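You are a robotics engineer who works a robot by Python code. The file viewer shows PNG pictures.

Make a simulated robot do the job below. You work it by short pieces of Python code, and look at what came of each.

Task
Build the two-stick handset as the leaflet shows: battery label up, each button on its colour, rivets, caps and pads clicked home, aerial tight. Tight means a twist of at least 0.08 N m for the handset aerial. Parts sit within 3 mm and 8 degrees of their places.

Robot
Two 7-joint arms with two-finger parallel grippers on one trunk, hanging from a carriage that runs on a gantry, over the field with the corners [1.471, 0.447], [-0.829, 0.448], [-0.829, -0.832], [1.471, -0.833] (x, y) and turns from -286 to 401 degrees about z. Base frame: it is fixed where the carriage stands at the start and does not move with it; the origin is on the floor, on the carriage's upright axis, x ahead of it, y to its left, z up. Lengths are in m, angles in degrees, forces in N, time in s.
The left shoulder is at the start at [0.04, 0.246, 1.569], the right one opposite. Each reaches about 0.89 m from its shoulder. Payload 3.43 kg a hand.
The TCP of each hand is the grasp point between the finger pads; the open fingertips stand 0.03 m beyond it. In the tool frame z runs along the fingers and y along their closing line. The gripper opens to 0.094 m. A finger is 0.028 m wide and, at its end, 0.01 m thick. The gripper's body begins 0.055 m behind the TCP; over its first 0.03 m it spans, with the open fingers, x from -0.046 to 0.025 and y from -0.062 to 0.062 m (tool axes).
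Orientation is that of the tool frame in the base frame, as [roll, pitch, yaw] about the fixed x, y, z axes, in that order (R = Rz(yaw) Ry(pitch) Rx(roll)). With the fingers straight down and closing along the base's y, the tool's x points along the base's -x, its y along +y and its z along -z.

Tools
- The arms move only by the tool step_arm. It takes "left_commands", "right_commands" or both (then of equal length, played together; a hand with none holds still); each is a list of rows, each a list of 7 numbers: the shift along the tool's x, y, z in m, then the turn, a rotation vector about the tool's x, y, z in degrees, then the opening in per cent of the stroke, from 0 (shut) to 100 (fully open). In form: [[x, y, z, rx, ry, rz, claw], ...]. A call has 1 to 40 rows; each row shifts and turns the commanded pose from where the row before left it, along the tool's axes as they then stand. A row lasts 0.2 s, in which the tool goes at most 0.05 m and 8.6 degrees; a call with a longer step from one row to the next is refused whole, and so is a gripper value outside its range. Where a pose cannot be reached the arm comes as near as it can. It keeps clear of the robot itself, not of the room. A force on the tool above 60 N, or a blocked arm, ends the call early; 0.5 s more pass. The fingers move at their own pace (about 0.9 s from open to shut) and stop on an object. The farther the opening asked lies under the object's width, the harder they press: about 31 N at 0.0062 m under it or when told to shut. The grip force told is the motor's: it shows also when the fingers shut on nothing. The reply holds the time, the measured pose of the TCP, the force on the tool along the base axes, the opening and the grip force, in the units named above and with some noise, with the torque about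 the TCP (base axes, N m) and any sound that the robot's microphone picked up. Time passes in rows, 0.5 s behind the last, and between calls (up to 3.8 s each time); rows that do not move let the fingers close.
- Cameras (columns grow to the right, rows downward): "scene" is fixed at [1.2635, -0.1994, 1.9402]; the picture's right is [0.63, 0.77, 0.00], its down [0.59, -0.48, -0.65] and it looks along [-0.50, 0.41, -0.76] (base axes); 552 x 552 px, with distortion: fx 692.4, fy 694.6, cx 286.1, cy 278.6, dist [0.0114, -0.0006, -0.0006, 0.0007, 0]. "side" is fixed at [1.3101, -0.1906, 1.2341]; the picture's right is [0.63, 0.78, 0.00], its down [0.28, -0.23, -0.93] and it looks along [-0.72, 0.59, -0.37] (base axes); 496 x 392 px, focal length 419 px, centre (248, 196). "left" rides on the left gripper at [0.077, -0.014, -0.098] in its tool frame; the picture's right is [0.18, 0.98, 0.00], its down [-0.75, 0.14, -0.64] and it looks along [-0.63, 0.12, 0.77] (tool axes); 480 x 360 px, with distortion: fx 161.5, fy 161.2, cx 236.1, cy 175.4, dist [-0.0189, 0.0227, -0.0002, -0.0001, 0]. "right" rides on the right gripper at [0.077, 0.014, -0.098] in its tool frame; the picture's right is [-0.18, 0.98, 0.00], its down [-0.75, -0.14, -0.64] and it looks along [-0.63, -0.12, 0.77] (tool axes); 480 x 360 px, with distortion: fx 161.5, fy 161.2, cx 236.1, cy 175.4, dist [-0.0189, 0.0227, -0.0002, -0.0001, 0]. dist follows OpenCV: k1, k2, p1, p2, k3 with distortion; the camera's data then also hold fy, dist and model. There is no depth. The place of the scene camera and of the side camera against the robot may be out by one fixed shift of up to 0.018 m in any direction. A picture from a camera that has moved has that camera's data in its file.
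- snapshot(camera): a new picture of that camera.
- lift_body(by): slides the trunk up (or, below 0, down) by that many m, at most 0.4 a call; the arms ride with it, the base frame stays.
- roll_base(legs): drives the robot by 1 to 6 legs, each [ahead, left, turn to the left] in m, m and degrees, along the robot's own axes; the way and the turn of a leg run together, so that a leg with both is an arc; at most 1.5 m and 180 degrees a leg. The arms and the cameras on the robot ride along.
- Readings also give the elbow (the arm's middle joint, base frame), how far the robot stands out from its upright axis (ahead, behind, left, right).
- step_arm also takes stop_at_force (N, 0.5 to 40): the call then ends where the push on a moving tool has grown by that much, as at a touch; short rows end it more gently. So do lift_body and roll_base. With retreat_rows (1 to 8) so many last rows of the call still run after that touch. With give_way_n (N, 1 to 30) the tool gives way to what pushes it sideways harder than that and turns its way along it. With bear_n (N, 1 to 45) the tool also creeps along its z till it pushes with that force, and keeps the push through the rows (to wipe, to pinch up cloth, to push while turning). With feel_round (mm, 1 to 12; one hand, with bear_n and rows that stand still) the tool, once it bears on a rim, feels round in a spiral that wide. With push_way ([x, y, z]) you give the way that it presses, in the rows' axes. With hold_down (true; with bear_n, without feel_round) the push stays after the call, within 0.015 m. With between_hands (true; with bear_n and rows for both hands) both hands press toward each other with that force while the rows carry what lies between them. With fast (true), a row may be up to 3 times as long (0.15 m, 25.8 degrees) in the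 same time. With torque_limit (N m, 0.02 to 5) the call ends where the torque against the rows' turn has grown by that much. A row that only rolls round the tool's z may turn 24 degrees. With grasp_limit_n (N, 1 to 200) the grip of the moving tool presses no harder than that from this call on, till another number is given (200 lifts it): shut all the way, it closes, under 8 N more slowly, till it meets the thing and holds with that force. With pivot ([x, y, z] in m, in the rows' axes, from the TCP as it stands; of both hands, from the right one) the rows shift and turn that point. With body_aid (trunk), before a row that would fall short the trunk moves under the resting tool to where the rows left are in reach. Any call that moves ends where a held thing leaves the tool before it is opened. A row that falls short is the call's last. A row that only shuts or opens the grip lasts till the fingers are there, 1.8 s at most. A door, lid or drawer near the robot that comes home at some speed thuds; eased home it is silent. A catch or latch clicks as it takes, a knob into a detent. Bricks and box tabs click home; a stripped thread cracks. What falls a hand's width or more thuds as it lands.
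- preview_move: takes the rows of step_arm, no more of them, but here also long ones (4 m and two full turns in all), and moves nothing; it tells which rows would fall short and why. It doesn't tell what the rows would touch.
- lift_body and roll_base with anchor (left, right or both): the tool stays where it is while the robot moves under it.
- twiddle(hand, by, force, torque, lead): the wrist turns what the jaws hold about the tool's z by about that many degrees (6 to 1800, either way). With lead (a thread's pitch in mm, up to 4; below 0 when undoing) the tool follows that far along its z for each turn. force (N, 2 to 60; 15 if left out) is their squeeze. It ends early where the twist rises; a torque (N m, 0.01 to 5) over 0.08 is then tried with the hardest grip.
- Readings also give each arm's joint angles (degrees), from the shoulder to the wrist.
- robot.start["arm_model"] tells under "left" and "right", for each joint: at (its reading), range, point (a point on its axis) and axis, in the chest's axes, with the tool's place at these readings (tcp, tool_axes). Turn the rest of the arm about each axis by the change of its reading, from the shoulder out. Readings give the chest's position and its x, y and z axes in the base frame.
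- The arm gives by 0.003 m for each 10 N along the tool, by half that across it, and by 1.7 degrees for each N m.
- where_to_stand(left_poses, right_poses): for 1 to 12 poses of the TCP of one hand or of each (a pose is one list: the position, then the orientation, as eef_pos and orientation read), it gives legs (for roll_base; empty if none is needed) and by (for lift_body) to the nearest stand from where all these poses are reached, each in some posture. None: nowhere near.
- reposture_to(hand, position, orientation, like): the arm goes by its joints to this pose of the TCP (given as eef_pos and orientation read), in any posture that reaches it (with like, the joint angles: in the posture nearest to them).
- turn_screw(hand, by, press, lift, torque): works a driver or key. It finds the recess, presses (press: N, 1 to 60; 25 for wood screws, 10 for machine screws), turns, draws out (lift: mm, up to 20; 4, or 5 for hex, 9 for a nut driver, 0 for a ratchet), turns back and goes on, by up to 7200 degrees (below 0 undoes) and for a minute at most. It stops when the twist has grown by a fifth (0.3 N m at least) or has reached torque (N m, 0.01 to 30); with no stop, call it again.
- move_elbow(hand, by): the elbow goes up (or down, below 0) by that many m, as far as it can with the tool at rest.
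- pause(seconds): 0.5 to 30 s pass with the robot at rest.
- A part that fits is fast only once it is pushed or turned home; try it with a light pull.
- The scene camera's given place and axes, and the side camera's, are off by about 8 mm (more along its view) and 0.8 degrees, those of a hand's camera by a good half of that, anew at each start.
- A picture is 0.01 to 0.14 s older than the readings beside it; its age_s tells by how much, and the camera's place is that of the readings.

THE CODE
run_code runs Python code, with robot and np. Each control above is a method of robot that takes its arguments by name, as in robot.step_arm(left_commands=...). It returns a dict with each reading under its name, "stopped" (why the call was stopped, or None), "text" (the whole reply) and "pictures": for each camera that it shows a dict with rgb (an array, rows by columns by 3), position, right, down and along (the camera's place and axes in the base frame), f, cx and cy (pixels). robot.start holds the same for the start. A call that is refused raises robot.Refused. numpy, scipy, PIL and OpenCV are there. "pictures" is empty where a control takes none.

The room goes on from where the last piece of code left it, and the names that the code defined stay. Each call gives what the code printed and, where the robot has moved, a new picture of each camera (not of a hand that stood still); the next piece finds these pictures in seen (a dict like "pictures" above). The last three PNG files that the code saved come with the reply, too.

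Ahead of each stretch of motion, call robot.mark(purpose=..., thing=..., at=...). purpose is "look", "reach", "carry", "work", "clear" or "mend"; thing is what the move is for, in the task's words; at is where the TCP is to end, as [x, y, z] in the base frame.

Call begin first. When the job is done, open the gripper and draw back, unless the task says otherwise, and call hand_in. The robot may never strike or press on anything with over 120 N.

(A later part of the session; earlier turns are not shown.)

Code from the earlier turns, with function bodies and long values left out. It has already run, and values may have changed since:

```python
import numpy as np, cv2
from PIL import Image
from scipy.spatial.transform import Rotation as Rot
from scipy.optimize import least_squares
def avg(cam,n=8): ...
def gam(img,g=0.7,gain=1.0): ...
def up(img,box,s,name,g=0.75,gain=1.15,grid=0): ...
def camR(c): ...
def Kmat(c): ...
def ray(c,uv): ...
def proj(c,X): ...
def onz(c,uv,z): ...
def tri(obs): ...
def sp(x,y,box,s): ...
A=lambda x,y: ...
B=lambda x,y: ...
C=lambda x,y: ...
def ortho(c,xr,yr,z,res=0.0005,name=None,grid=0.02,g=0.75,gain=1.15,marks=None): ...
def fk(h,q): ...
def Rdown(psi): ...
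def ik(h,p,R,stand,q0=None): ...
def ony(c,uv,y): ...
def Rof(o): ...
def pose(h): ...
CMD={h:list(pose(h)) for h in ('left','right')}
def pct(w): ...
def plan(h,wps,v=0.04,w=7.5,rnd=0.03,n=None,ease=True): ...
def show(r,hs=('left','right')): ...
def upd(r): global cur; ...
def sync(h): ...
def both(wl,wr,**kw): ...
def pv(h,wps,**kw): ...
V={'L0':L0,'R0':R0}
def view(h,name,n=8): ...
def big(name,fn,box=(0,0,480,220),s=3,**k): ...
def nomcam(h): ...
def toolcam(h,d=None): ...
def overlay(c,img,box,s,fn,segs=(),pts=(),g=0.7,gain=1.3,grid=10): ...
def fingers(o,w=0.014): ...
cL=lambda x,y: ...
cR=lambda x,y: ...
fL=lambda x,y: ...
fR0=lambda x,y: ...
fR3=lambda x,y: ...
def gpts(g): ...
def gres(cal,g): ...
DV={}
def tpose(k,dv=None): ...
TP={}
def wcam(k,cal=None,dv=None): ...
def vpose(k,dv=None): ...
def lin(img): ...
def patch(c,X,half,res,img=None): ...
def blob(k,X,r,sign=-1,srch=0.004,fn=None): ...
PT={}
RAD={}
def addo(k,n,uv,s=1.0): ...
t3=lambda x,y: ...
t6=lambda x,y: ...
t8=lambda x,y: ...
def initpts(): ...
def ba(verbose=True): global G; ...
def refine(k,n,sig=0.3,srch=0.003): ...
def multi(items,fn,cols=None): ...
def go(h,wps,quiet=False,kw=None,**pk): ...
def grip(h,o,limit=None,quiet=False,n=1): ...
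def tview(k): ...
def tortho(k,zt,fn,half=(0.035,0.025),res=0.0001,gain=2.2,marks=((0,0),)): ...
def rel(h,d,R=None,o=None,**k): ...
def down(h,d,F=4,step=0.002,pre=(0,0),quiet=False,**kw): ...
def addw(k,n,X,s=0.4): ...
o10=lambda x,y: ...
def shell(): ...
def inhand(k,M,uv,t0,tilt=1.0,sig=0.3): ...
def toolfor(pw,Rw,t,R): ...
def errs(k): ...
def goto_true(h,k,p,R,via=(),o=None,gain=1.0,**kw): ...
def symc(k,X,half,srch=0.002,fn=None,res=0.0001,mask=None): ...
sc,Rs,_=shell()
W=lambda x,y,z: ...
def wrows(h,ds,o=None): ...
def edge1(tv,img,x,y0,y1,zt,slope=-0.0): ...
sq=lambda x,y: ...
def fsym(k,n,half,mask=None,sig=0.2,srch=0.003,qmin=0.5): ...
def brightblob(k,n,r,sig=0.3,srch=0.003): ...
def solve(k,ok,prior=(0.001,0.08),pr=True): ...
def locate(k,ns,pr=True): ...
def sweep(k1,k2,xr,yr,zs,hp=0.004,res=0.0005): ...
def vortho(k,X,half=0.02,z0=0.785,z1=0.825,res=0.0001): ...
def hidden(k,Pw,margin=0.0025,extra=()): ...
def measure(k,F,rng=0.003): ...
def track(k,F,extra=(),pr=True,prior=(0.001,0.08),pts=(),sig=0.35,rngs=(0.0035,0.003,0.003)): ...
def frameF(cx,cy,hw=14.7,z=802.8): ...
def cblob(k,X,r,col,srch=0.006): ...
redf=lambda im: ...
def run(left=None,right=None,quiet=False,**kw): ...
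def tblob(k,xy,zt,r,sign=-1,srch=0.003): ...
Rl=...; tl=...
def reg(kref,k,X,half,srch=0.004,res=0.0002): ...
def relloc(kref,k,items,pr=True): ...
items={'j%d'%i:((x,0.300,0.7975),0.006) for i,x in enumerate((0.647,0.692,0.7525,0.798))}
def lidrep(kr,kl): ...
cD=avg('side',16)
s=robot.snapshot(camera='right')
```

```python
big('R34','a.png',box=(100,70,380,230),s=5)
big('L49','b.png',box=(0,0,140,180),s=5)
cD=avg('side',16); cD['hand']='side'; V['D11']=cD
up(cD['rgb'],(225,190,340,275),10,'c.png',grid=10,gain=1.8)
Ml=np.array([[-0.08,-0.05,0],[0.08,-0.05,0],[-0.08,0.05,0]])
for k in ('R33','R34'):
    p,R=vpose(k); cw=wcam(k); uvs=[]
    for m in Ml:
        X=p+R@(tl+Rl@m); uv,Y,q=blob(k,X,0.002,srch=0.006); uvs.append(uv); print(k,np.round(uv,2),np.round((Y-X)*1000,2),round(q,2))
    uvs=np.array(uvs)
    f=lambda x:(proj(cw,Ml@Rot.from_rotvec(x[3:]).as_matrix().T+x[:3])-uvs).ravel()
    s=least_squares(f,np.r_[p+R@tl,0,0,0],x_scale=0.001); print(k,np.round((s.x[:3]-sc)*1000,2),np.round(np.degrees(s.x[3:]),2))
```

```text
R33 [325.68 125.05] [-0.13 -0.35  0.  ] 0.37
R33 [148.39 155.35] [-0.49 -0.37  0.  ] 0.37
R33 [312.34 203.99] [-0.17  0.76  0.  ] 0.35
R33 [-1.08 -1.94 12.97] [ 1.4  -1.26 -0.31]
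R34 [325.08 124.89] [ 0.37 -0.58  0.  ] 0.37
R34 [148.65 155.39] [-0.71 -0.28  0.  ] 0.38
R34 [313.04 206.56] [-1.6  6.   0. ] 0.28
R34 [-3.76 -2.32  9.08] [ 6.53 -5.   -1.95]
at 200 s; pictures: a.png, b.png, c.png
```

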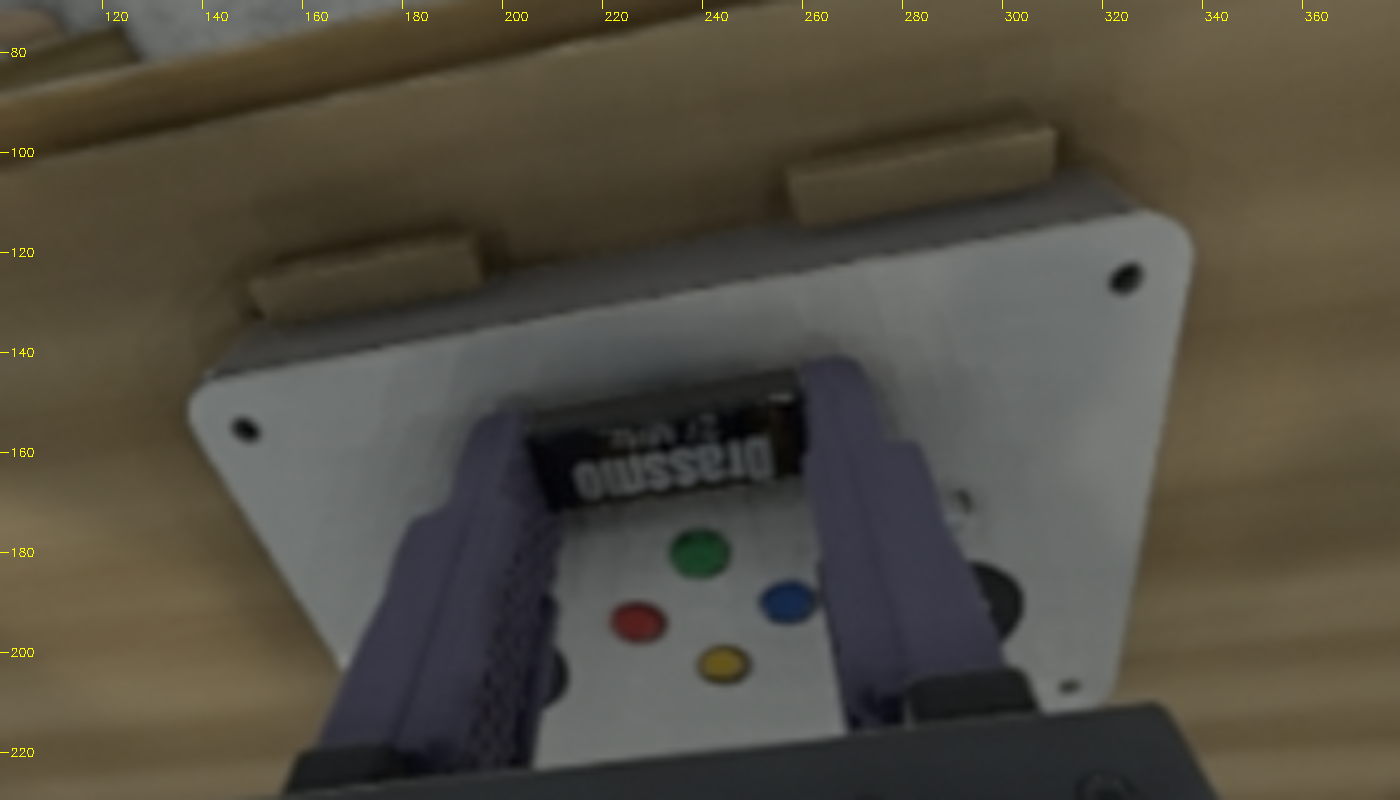

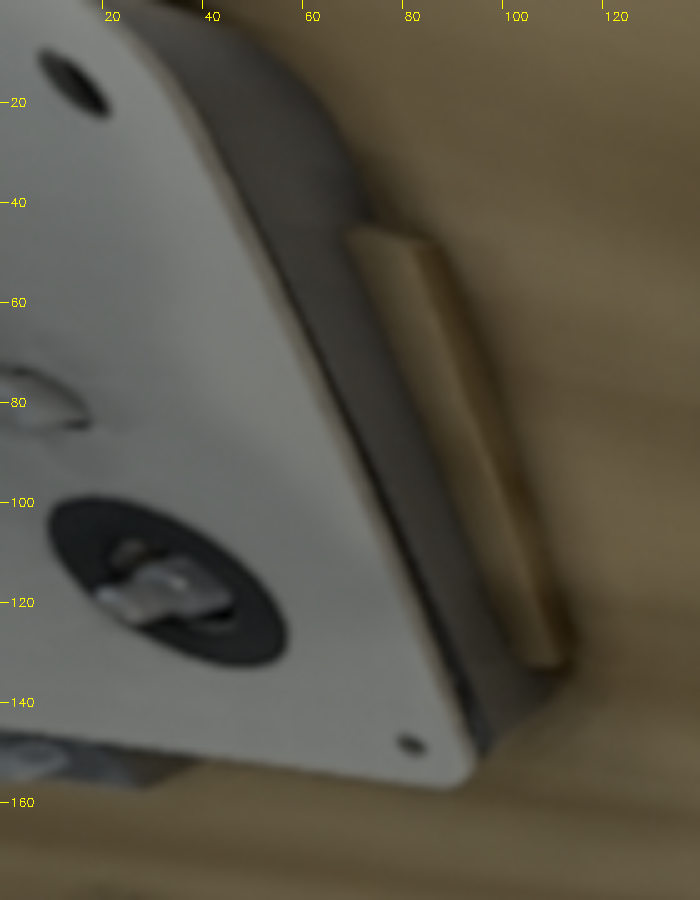

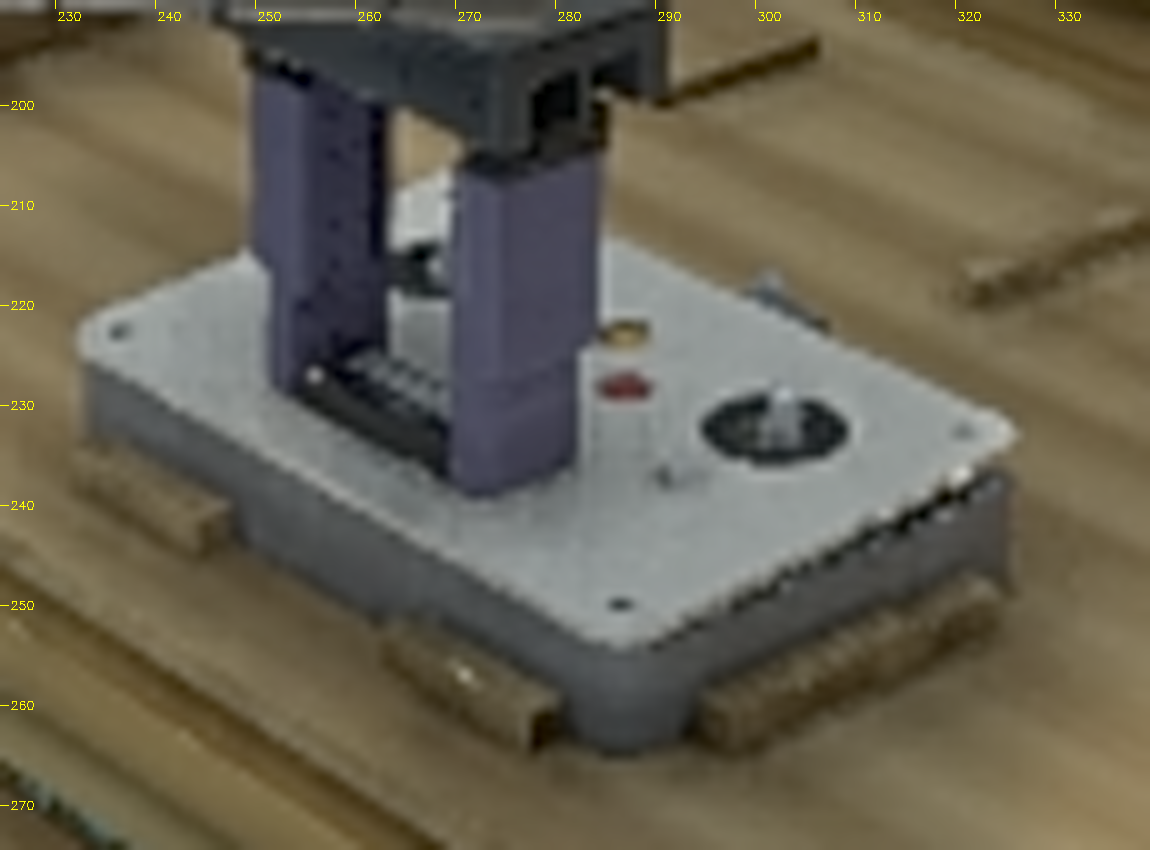

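```python
def tr2(kl,kr,X,srch=0.006):
    uv,Y,q=blob(kl,X,0.002,srch=srch); uv2,Y2,q2=blob(kr,X,0.002,srch=srch)
    P,res=tri([(wcam(kl),uv),(wcam(kr),uv2)]); return P,res
for kl,kr,z in (('L47','R32',826),('L48','R33',826.6),('L49','R34',824)):
    P,res=tr2(kl,kr,W(-80,49,z)); print(kl,'BL',np.round((P-W(-80,50,0))*1000,2),res)
P,res=tr2('L49','R34',W(-80,-51,819)); print('FL',np.round((P-W(-80,-50,0))*1000,2),res)
multi([('L49',(0.62,0.71),(0.30,0.45),z,0.0002,dict(marks=[W(-80,50,0),W(-80,-50,0)])) for z in (0.8142,0.819,0.824)],'a.png')
```

```text
L47 BL [-4.00e-01 -5.00e-02  8.26e+02] [array([ 0.4, -0.7]), array([-0. ,  0.7])]
L48 BL [-6.2000e-01 -6.3000e-01  8.2698e+02] [array([ 0.4, -0.6]), array([-0. ,  0.6])]
L49 BL [ -0.86  -0.97 824.92] [array([ 0.4, -0.7]), array([-0.1,  0.7])]
FL [ -1.11  -1.53 818.44] [array([-0.2, -2. ]), array([-0.3,  1.3])]
at 200 s; pictures: a.png
```

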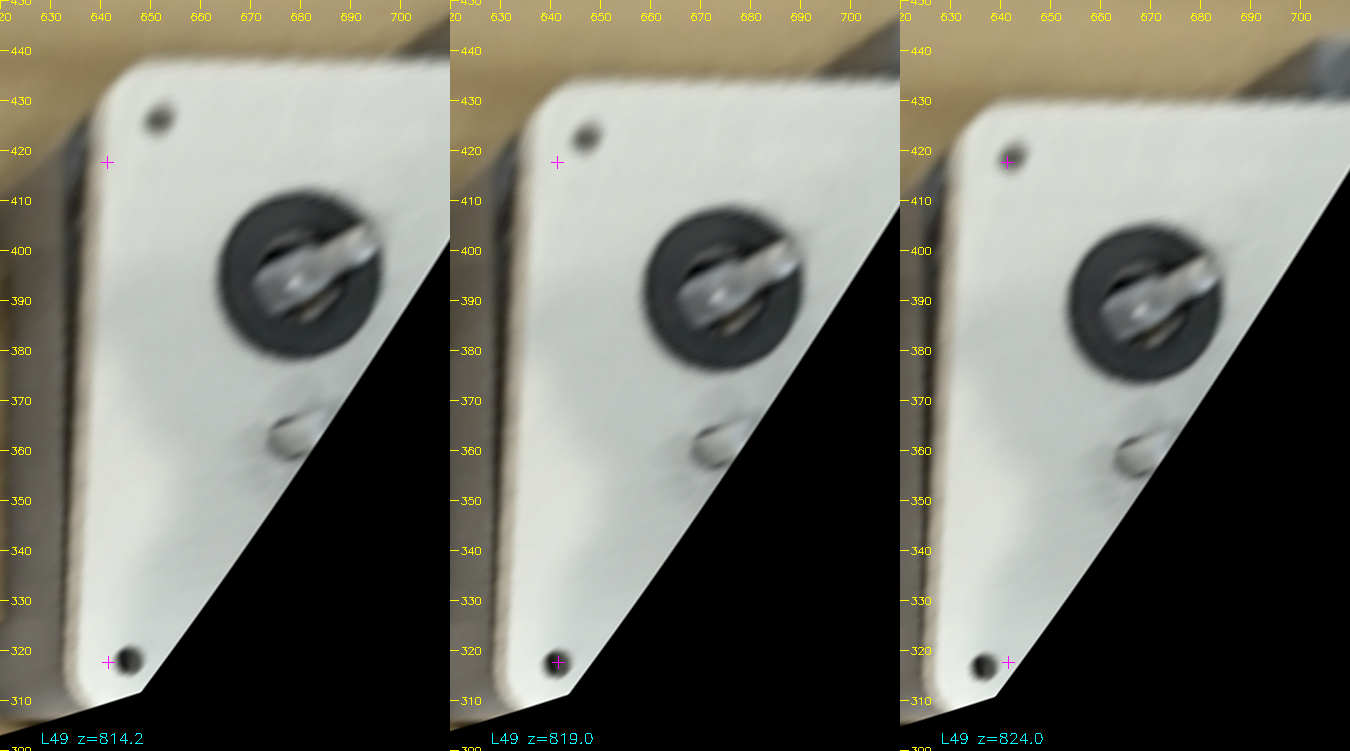

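```python
robot.mark(purpose='clear',thing='lid',at=[0.7196,0.3359,0.852])
r=grip('right',pct(0.057))
view('right','R35'); view('left','L50'); TP['L50']=TP['L41']; DV['L50']=DV['L41']
p,R=relloc('R27','R35',items)
big('R35','a.png',box=(100,70,380,230),s=5)
big('L50','b.png',box=(0,0,140,180),s=5)
```

```text
t 200.7 stopped None
right pos [0.7203, 0.336, 0.8517] ori [-179.8, 0.2, -89.7] F [0.4, 0.1, 0.9] M [-0.01, 0.03, -0.01] open 0.0571 gf 0.2 q [-19.6, 19.8, -47.7, 112.7, 25.2, -84.8, 25.0]
  > right joints allow a turn about the tool's z of: [210.0, -290.0]
  meas-cmd mm [ 0.7  0.1 -0.4] deg [ 0.1  -0.4  -0.09]
R35 {'j0': [-0.33, -0.13], 'j1': [0.35, -0.1], 'j2': [0.06, 0.31], 'j3': [-0.11, -0.06]} dv [ 0.79 -3.03 -0.77] [-0.   -0.03  0.02]
  true [720.8  331.78 852.15] tip [720.9  331.85 822.15] psi -89.7 true-cmd [ 1.2  -4.12  0.05]
at 201 s; pictures: scene, right, side, a.png, b.png
```

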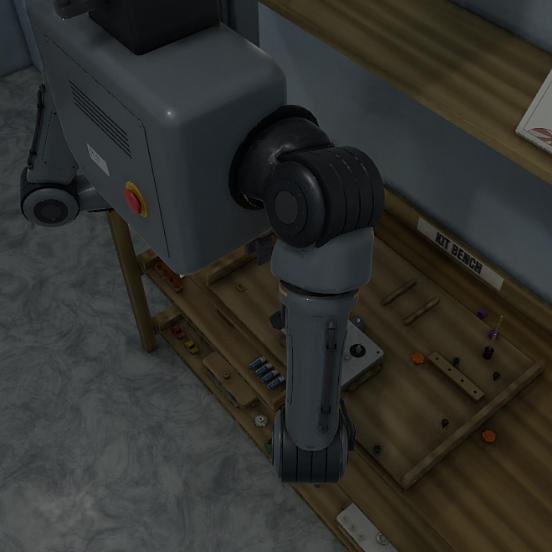

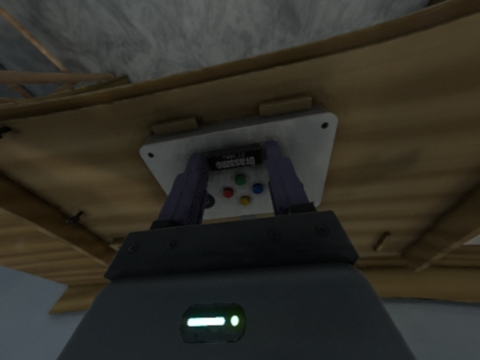

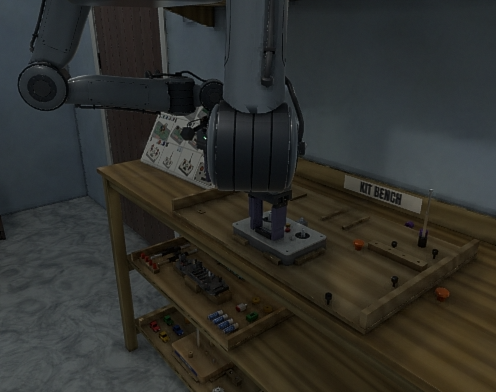

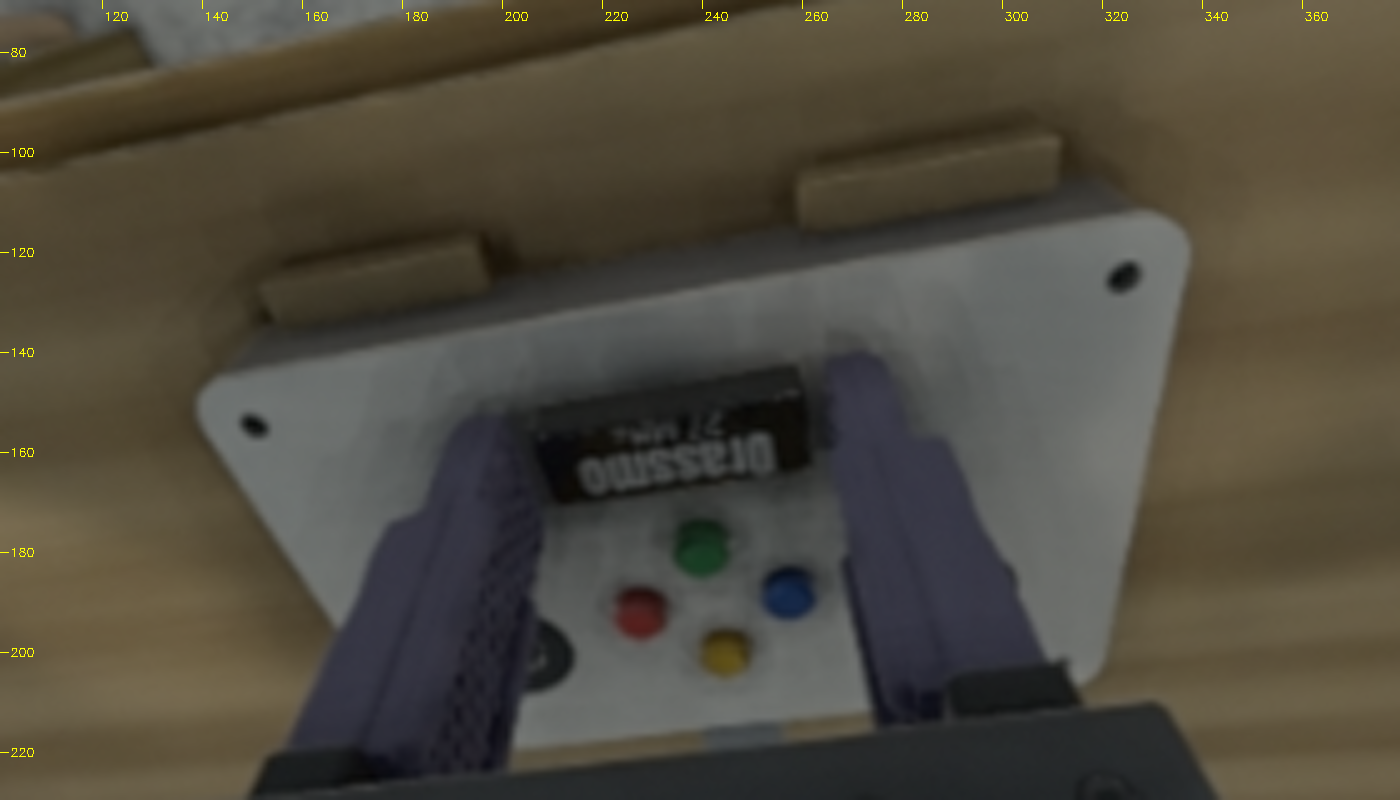

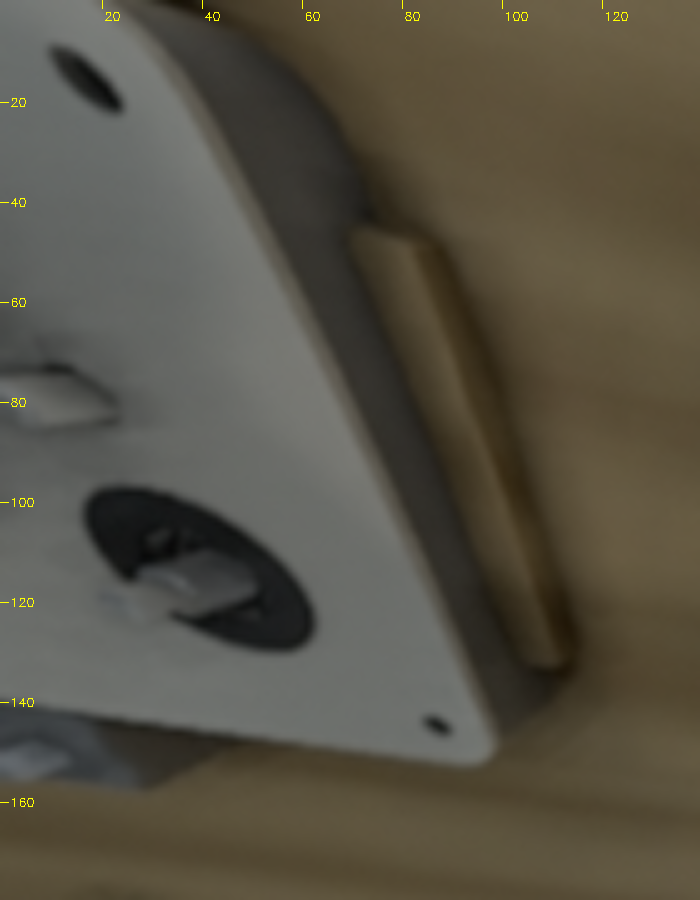

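```python
for n,(x,y) in dict(FL=(-80,-50),BL=(-80,50)).items():
    for z in (816.7,817.2,817.7):
        uv,Y,q=blob('L50',W(x,y,z),0.002); print('L50',n,z,np.round((Y-W(x,y,z))*1000,2))
for n,(x,y) in dict(FL=(-80,-50),FR=(80,-50)).items():
    uv,Y,q=blob('R35',W(x,y-1,817.2),0.002); print('R35',n,np.round((Y-W(x,y,817.2))*1000,2))
multi([('L40',(0.62,0.73),(0.30,0.46),0.8142,0.0002,dict(marks=[W(-80,50,0),W(-80,-50,0)])),('L50',(0.62,0.73),(0.30,0.46),0.8172,0.0002,dict(marks=[W(-80,50,0),W(-80,-50,0)]))],'a.png')
multi([('R35',(0.632,0.652),(0.306,0.326),0.8172,0.00005),('R35',(0.792,0.812),(0.306,0.326),0.8172,0.00005),('L50',(0.632,0.652),(0.306,0.326),0.8172,0.00005)],'b.png')
cD=avg('side',16); cD['hand']='side'; V['D12']=cD
up(cD['rgb'],(225,180,470,320),6,'c.png',grid=10,gain=1.8)
```

```text
L50 FL 816.7 [-0.64 -1.23  0.  ]
L50 FL 817.2 [-1.05 -1.3   0.  ]
L50 FL 817.7 [-1.51 -1.32  0.  ]
L50 BL 816.7 [-0.04 -0.3   0.  ]
L50 BL 817.2 [-0.49 -0.66  0.  ]
L50 BL 817.7 [-0.94 -1.03  0.  ]
R35 FL [-0.68 -3.51  0.  ]
R35 FR [-0.76 -2.53  0.  ]
at 201 s; pictures: a.png, b.png, c.png
```

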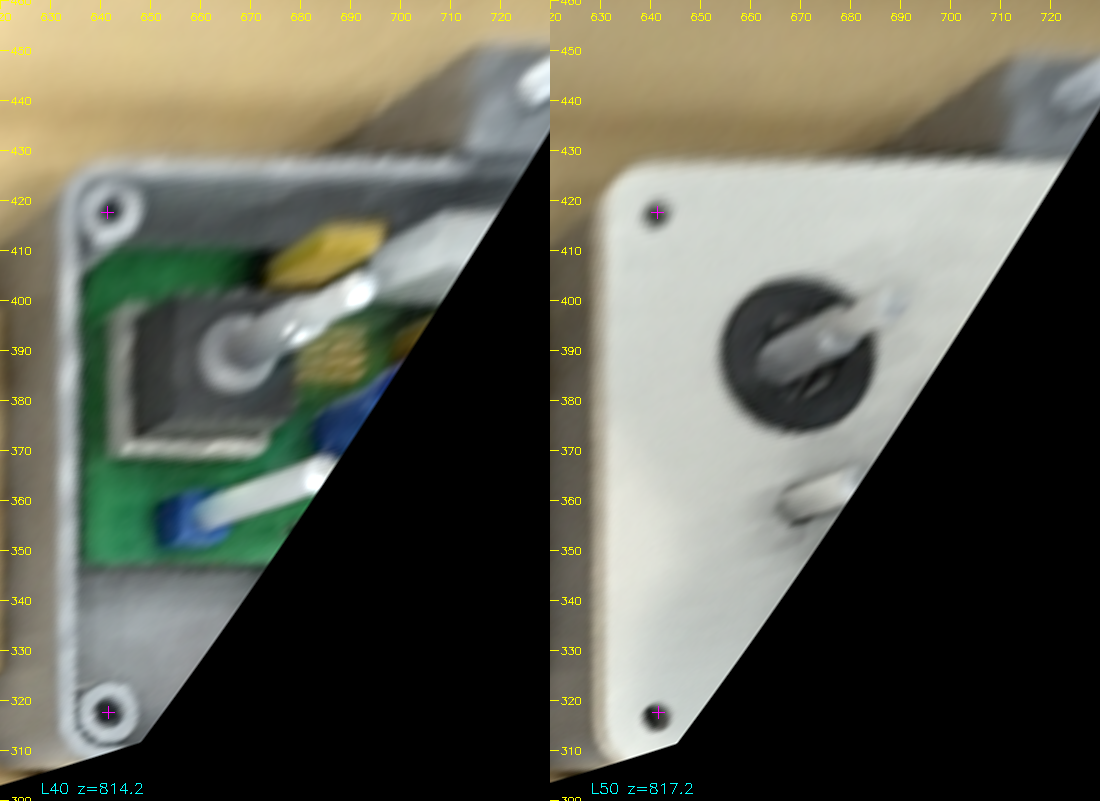

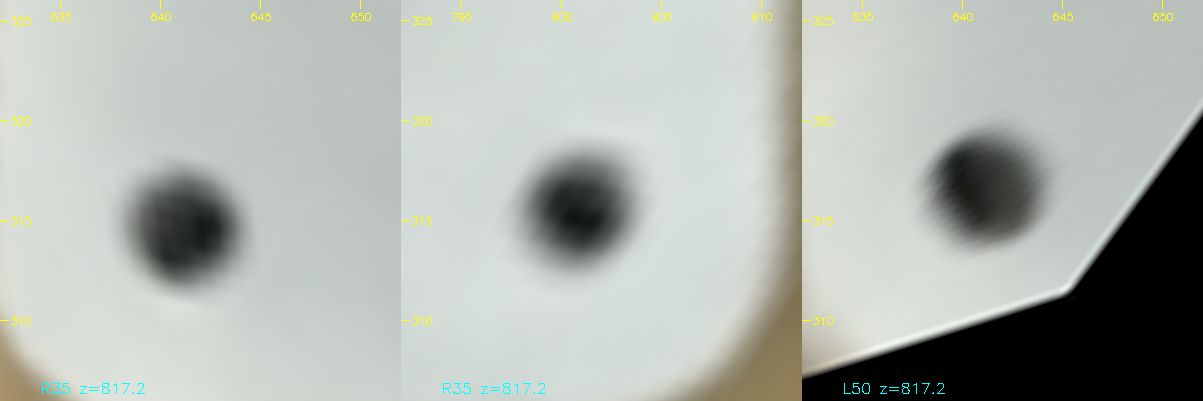

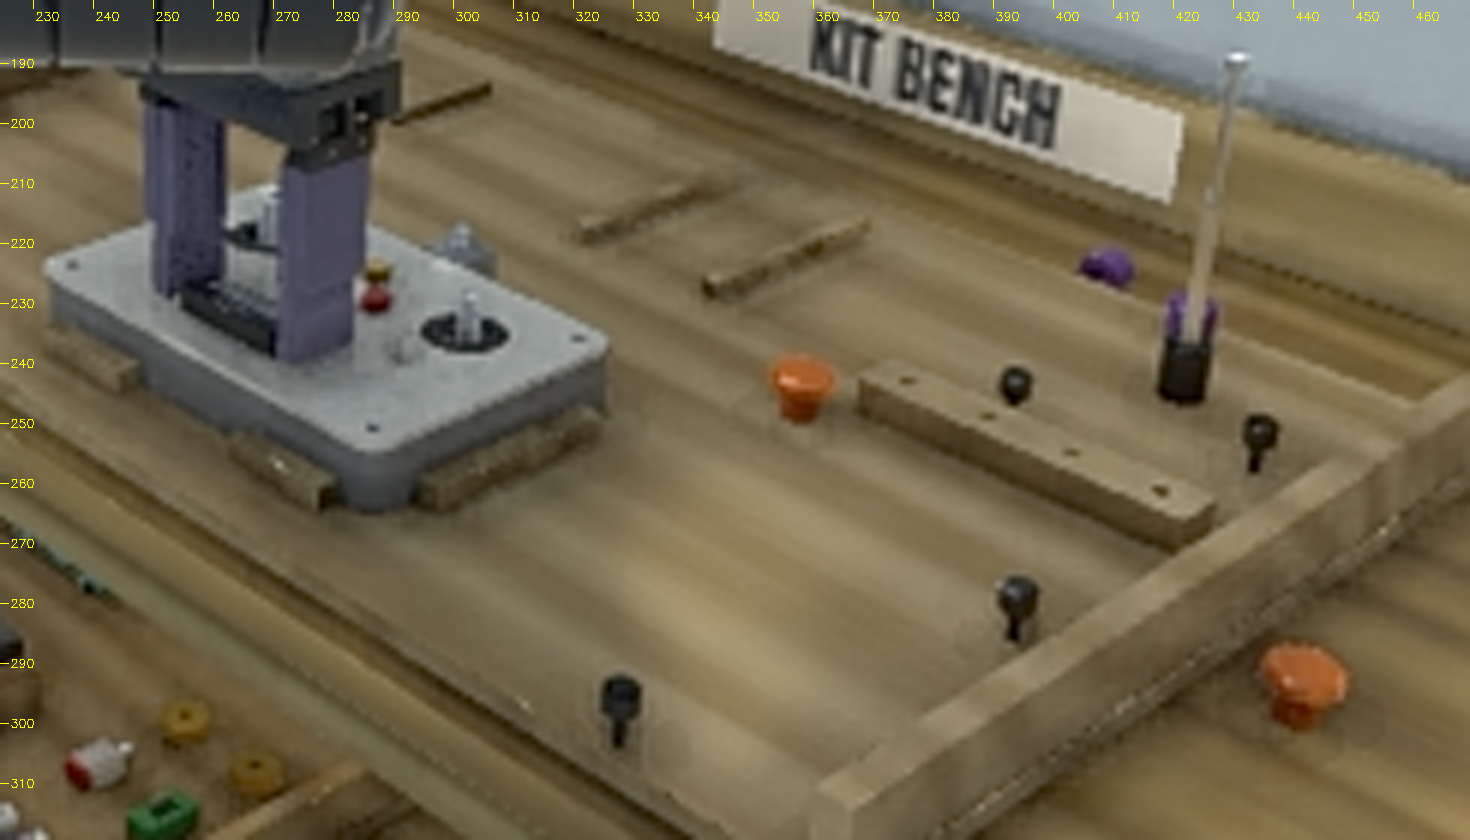

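```python
sync('right'); p0=CMD['right'][0].copy()
robot.mark(purpose='reach',thing='rivet',at=[0.9418,0.2792,0.853])
Rr=Rdown(-90)
r=go('right',[(p0+[0,0,0.022],Rr,pct(0.057)),(np.array([0.80,0.315,0.878]),Rr,pct(0.045)),(np.array([0.9418,0.2792,0.868]),Rr,pct(0.028)),(np.array([0.9418,0.2792,0.853]),Rr,pct(0.028))])
view('right','R36'); big('R36','a.png')
```

```text
t 203.9 stopped None
right pos [0.9439, 0.2792, 0.8538] ori [179.7, -0.4, -90.1] F [-0.1, 0.1, 0.3] M [0.01, -0.01, 0.0] open 0.0287 gf 0.0 q [-42.4, -9.0, 25.7, 120.1, -44.6, -74.1, 18.2]
  > right joints allow a turn about the tool's z of: [0.0, -270.0]
  meas-cmd mm [2.1 0.  0.8] deg [-0.4  0.3 -0.1]
at 204 s; pictures: scene, right, side, a.png
```

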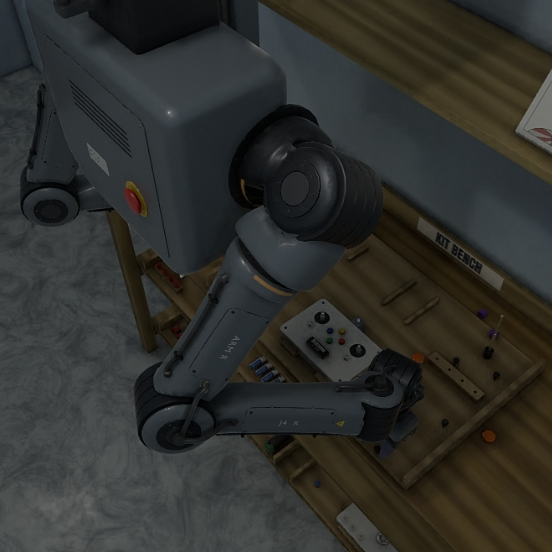

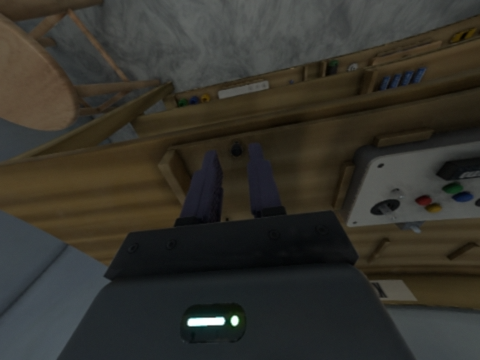

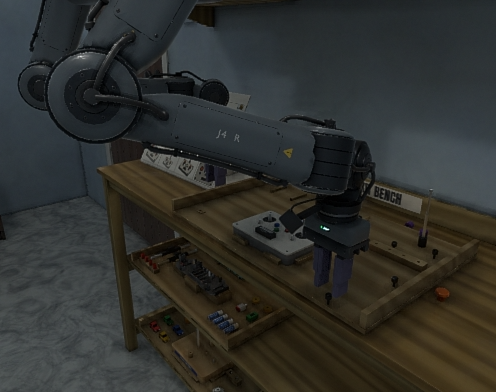

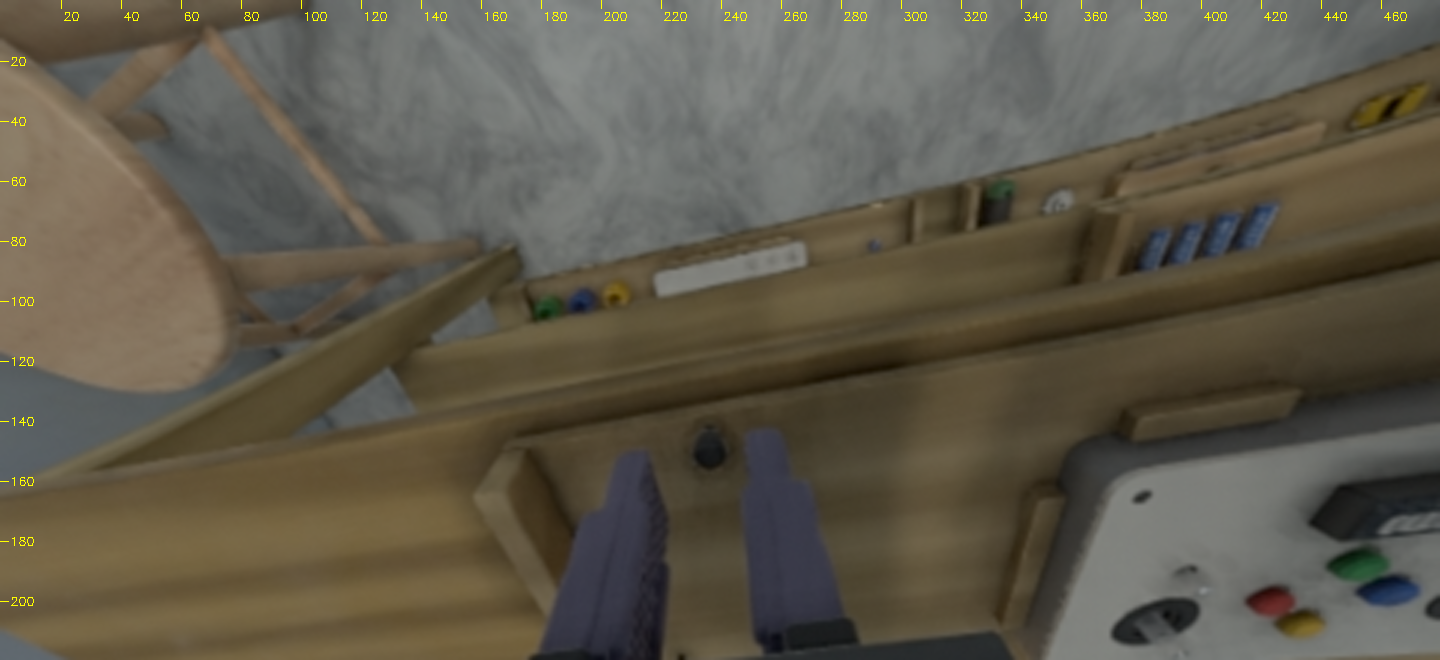

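```python
lc=sc+np.array([-0.0008,-0.0005,0]); lyaw=np.radians(0.35)
Rlid=Rot.from_rotvec([0,0,lyaw]).as_matrix()
WL=lambda x,y,z: np.r_[(lc+Rlid@np.array([x/1000,y/1000,0]))[:2],z/1000]
for n,(x,y) in dict(dFL=(-80,-50),dFR=(80,-50),dBL=(-80,50),dBR=(80,50)).items():
    PT[n]=WL(x,y,817.2); RAD[n]=0.0022
p,R=locate('R36',['dFR','dBR'])
cD=avg('side',16); cD['hand']='side'; V['D13']=cD
cS=avg('scene',16); cS['hand']='scene'; V['S13']=cS
ra=np.array([0.9418,0.2792,0.809])
multi([('R36',(0.922,0.962),(0.255,0.30),z,0.0001,dict(marks=[ra,p+0.044*R[:,2]])) for z in (0.809,0.7905)],'a.png')
ims=[vortho(k,ra) for k in ('R36','R35','R26','D13','D12')]
Image.fromarray(np.hstack(ims)).save('b.png')
up(cD['rgb'],(280,190,400,320),8,'c.png',grid=10,gain=1.8)
```

```text
R36 {'dFR': [-0.09, 0.04], 'dBR': [-0.03, -0.1]} dv [ 0.96  0.2  -0.85] [-0.01 -0.01 -0.01]
  true [943.73 278.72 853.27] tip [943.54 278.49 823.27] psi -90.14 true-cmd [ 1.93 -0.48  0.27]
at 204 s; pictures: a.png, b.png, c.png
```

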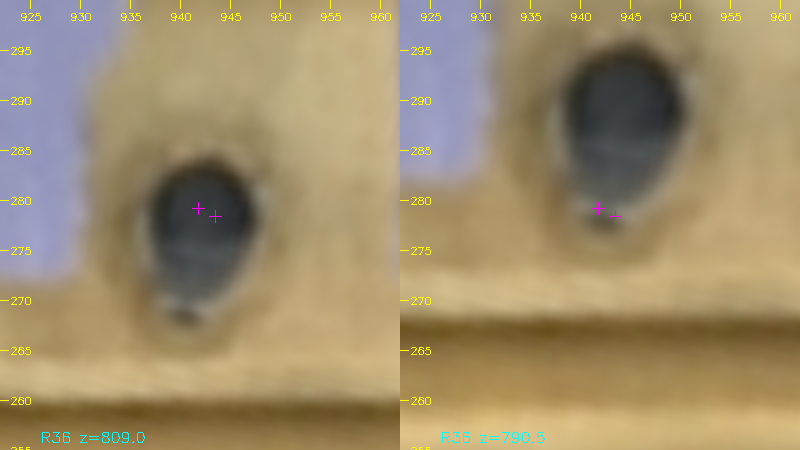

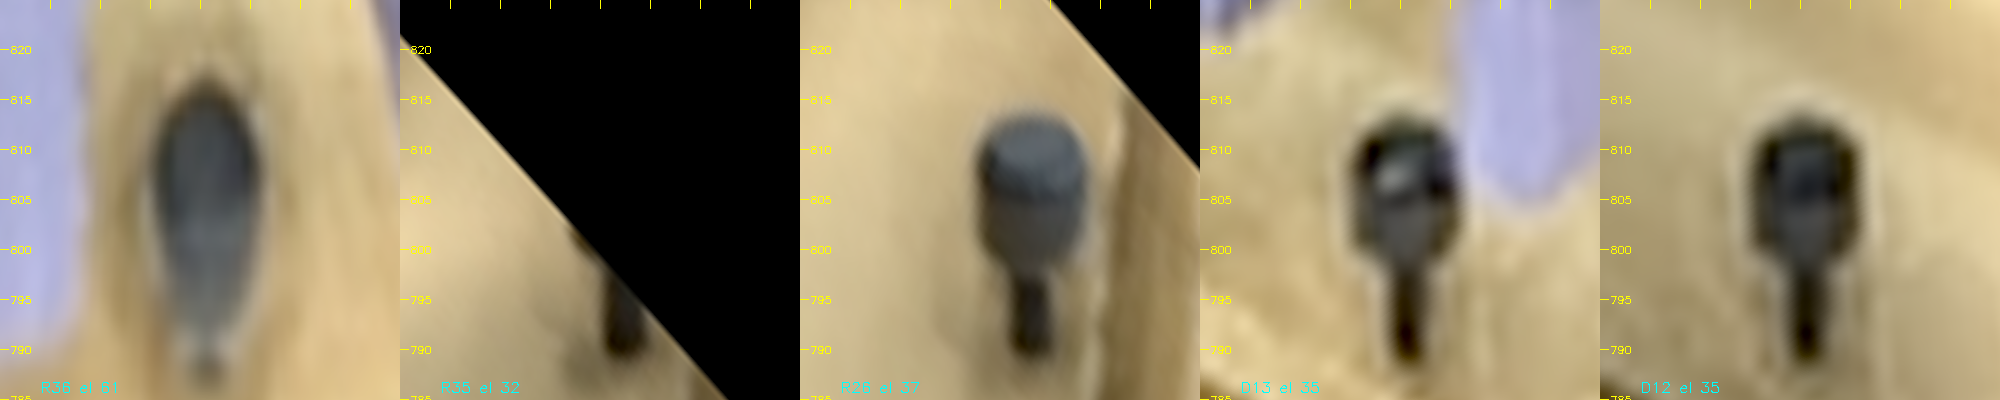

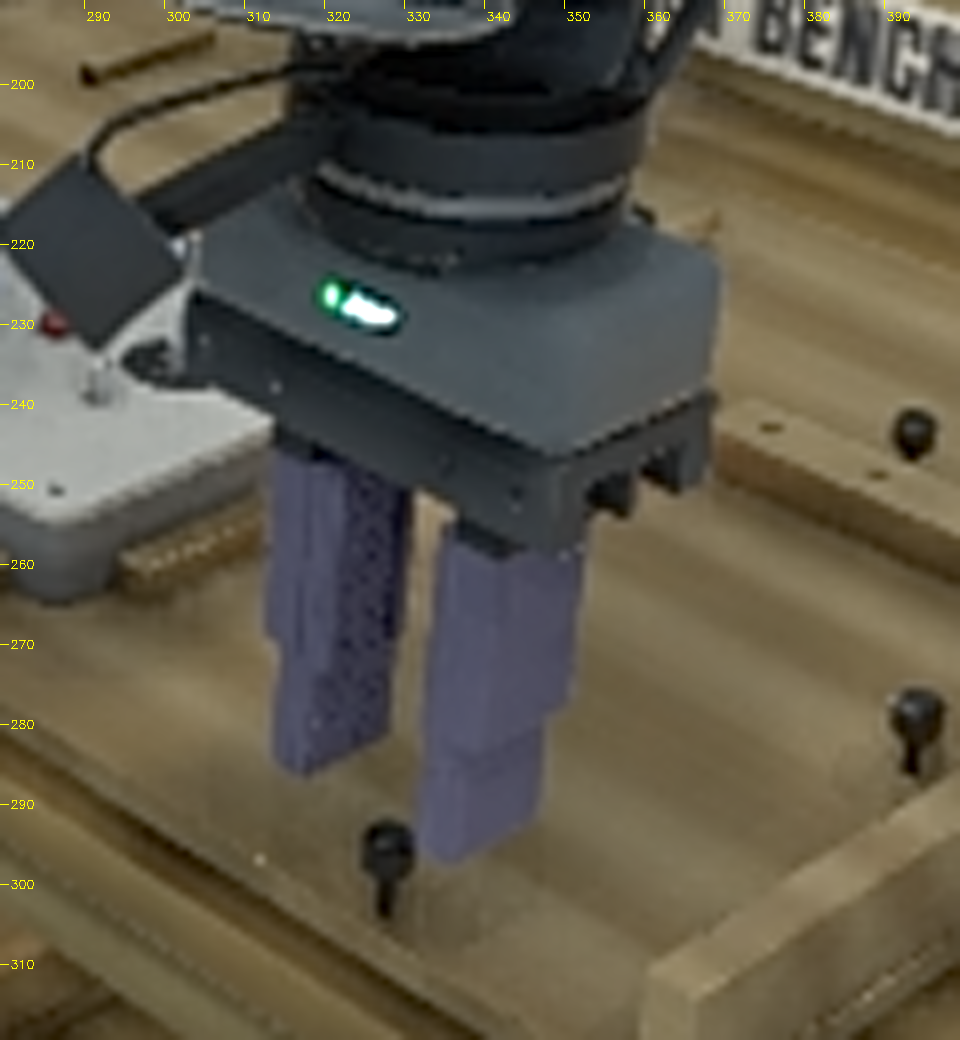

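```python
robot.mark(purpose='reach',thing='rivet',at=[0.9422,0.2788,0.8325])
r=rel('right',(-0.0013,0.0002,-0.0205),o=pct(0.019),v=0.05)
view('right','R37'); p,R=locate('R37',['dFR','dBR'])
multi([('R37',(0.922,0.962),(0.255,0.30),z,0.0001,dict(marks=[p+(p[2]-z)*R[:,2]])) for z in (0.809,0.7905)],'a.png')
tortho('R37',p[2]-0.809,'b.png')
```

```text
t 204.7 stopped None
right pos [0.9406, 0.2774, 0.8305] ori [179.7, -0.4, -90.1] F [0.0, 0.3, -0.5] M [-0.01, 0.03, 0.03] open 0.0186 gf 0.0 q [-43.8, -3.3, 20.1, 116.6, -37.5, -70.6, 18.8]
  > right joints allow a turn about the tool's z of: [20.0, -270.0]
  meas-cmd mm [ 0.1 -2.  -2. ] deg [-0.4  0.3 -0.1]
R37 {'dFR': [-0.11, 0.16], 'dBR': [0.06, -0.05]} dv [0.78 1.16 0.01] [ 0.   -0.   -0.01]
  true [941.35 278.74 832.04] tip [941.18 278.52 802.04] psi -90.1 true-cmd [ 0.85 -0.66 -0.46]
at 205 s; pictures: scene, right, side, a.png, b.png
```

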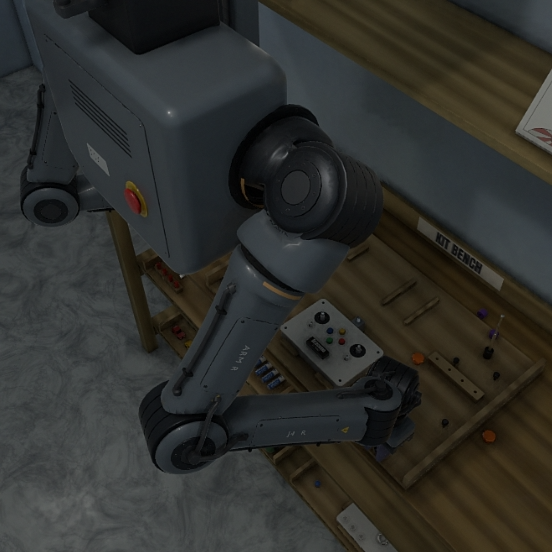

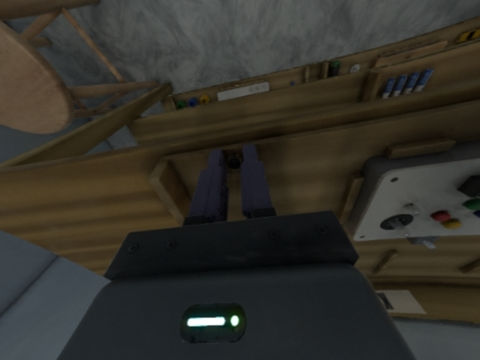

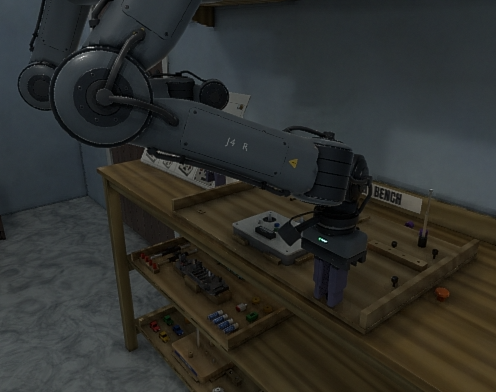

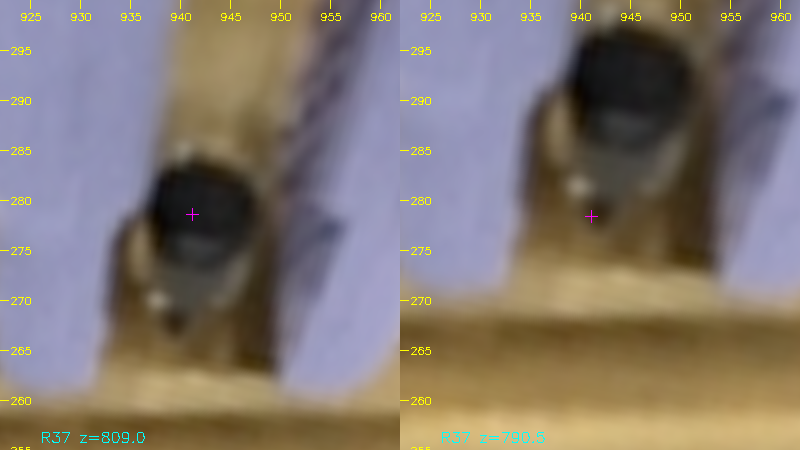

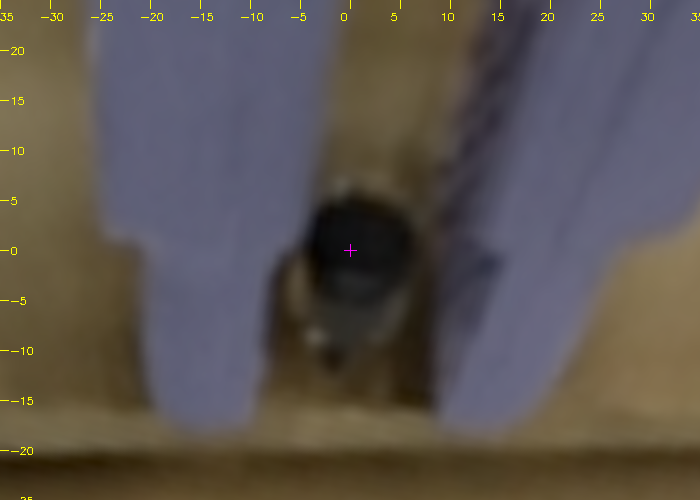

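```python
r=run(right=wrows('right',[(0.0007,0.0002,0)])+[[0,0,0,0,0,0,0]])
view('right','R38'); p,R=locate('R38',['dFR','dBR'])
tortho('R38',p[2]-0.809,'a.png',half=(0.02,0.02),res=0.00006,gain=3)
tortho('R38',p[2]-0.7905,'b.png',half=(0.02,0.02),res=0.00006,gain=3)
```

```text
t 205.4 stopped None
right pos [0.942, 0.2791, 0.8321] ori [179.7, -0.4, -90.1] F [0.0, -0.1, 0.6] M [0.0, 0.0, -0.01] open 0.0103 gf 31.4 q [-43.5, -3.4, 20.3, 116.5, -37.8, -70.7, 18.7]
  > right joints allow a turn about the tool's z of: [20.0, -270.0]
  meas-cmd mm [ 0.8 -0.5 -0.4] deg [-0.4  0.3 -0.1]
R38 {'dFR': [-0.03, 0.07], 'dBR': [0.0, -0.09]} dv [ 0.28  0.23 -0.25] [-0. -0. -0.]
  true [941.83 279.31 832.08] tip [941.63 279.1  802.08] psi -90.12 true-cmd [ 0.63 -0.29 -0.42]
at 205 s; pictures: scene, right, side, a.png, b.png
```

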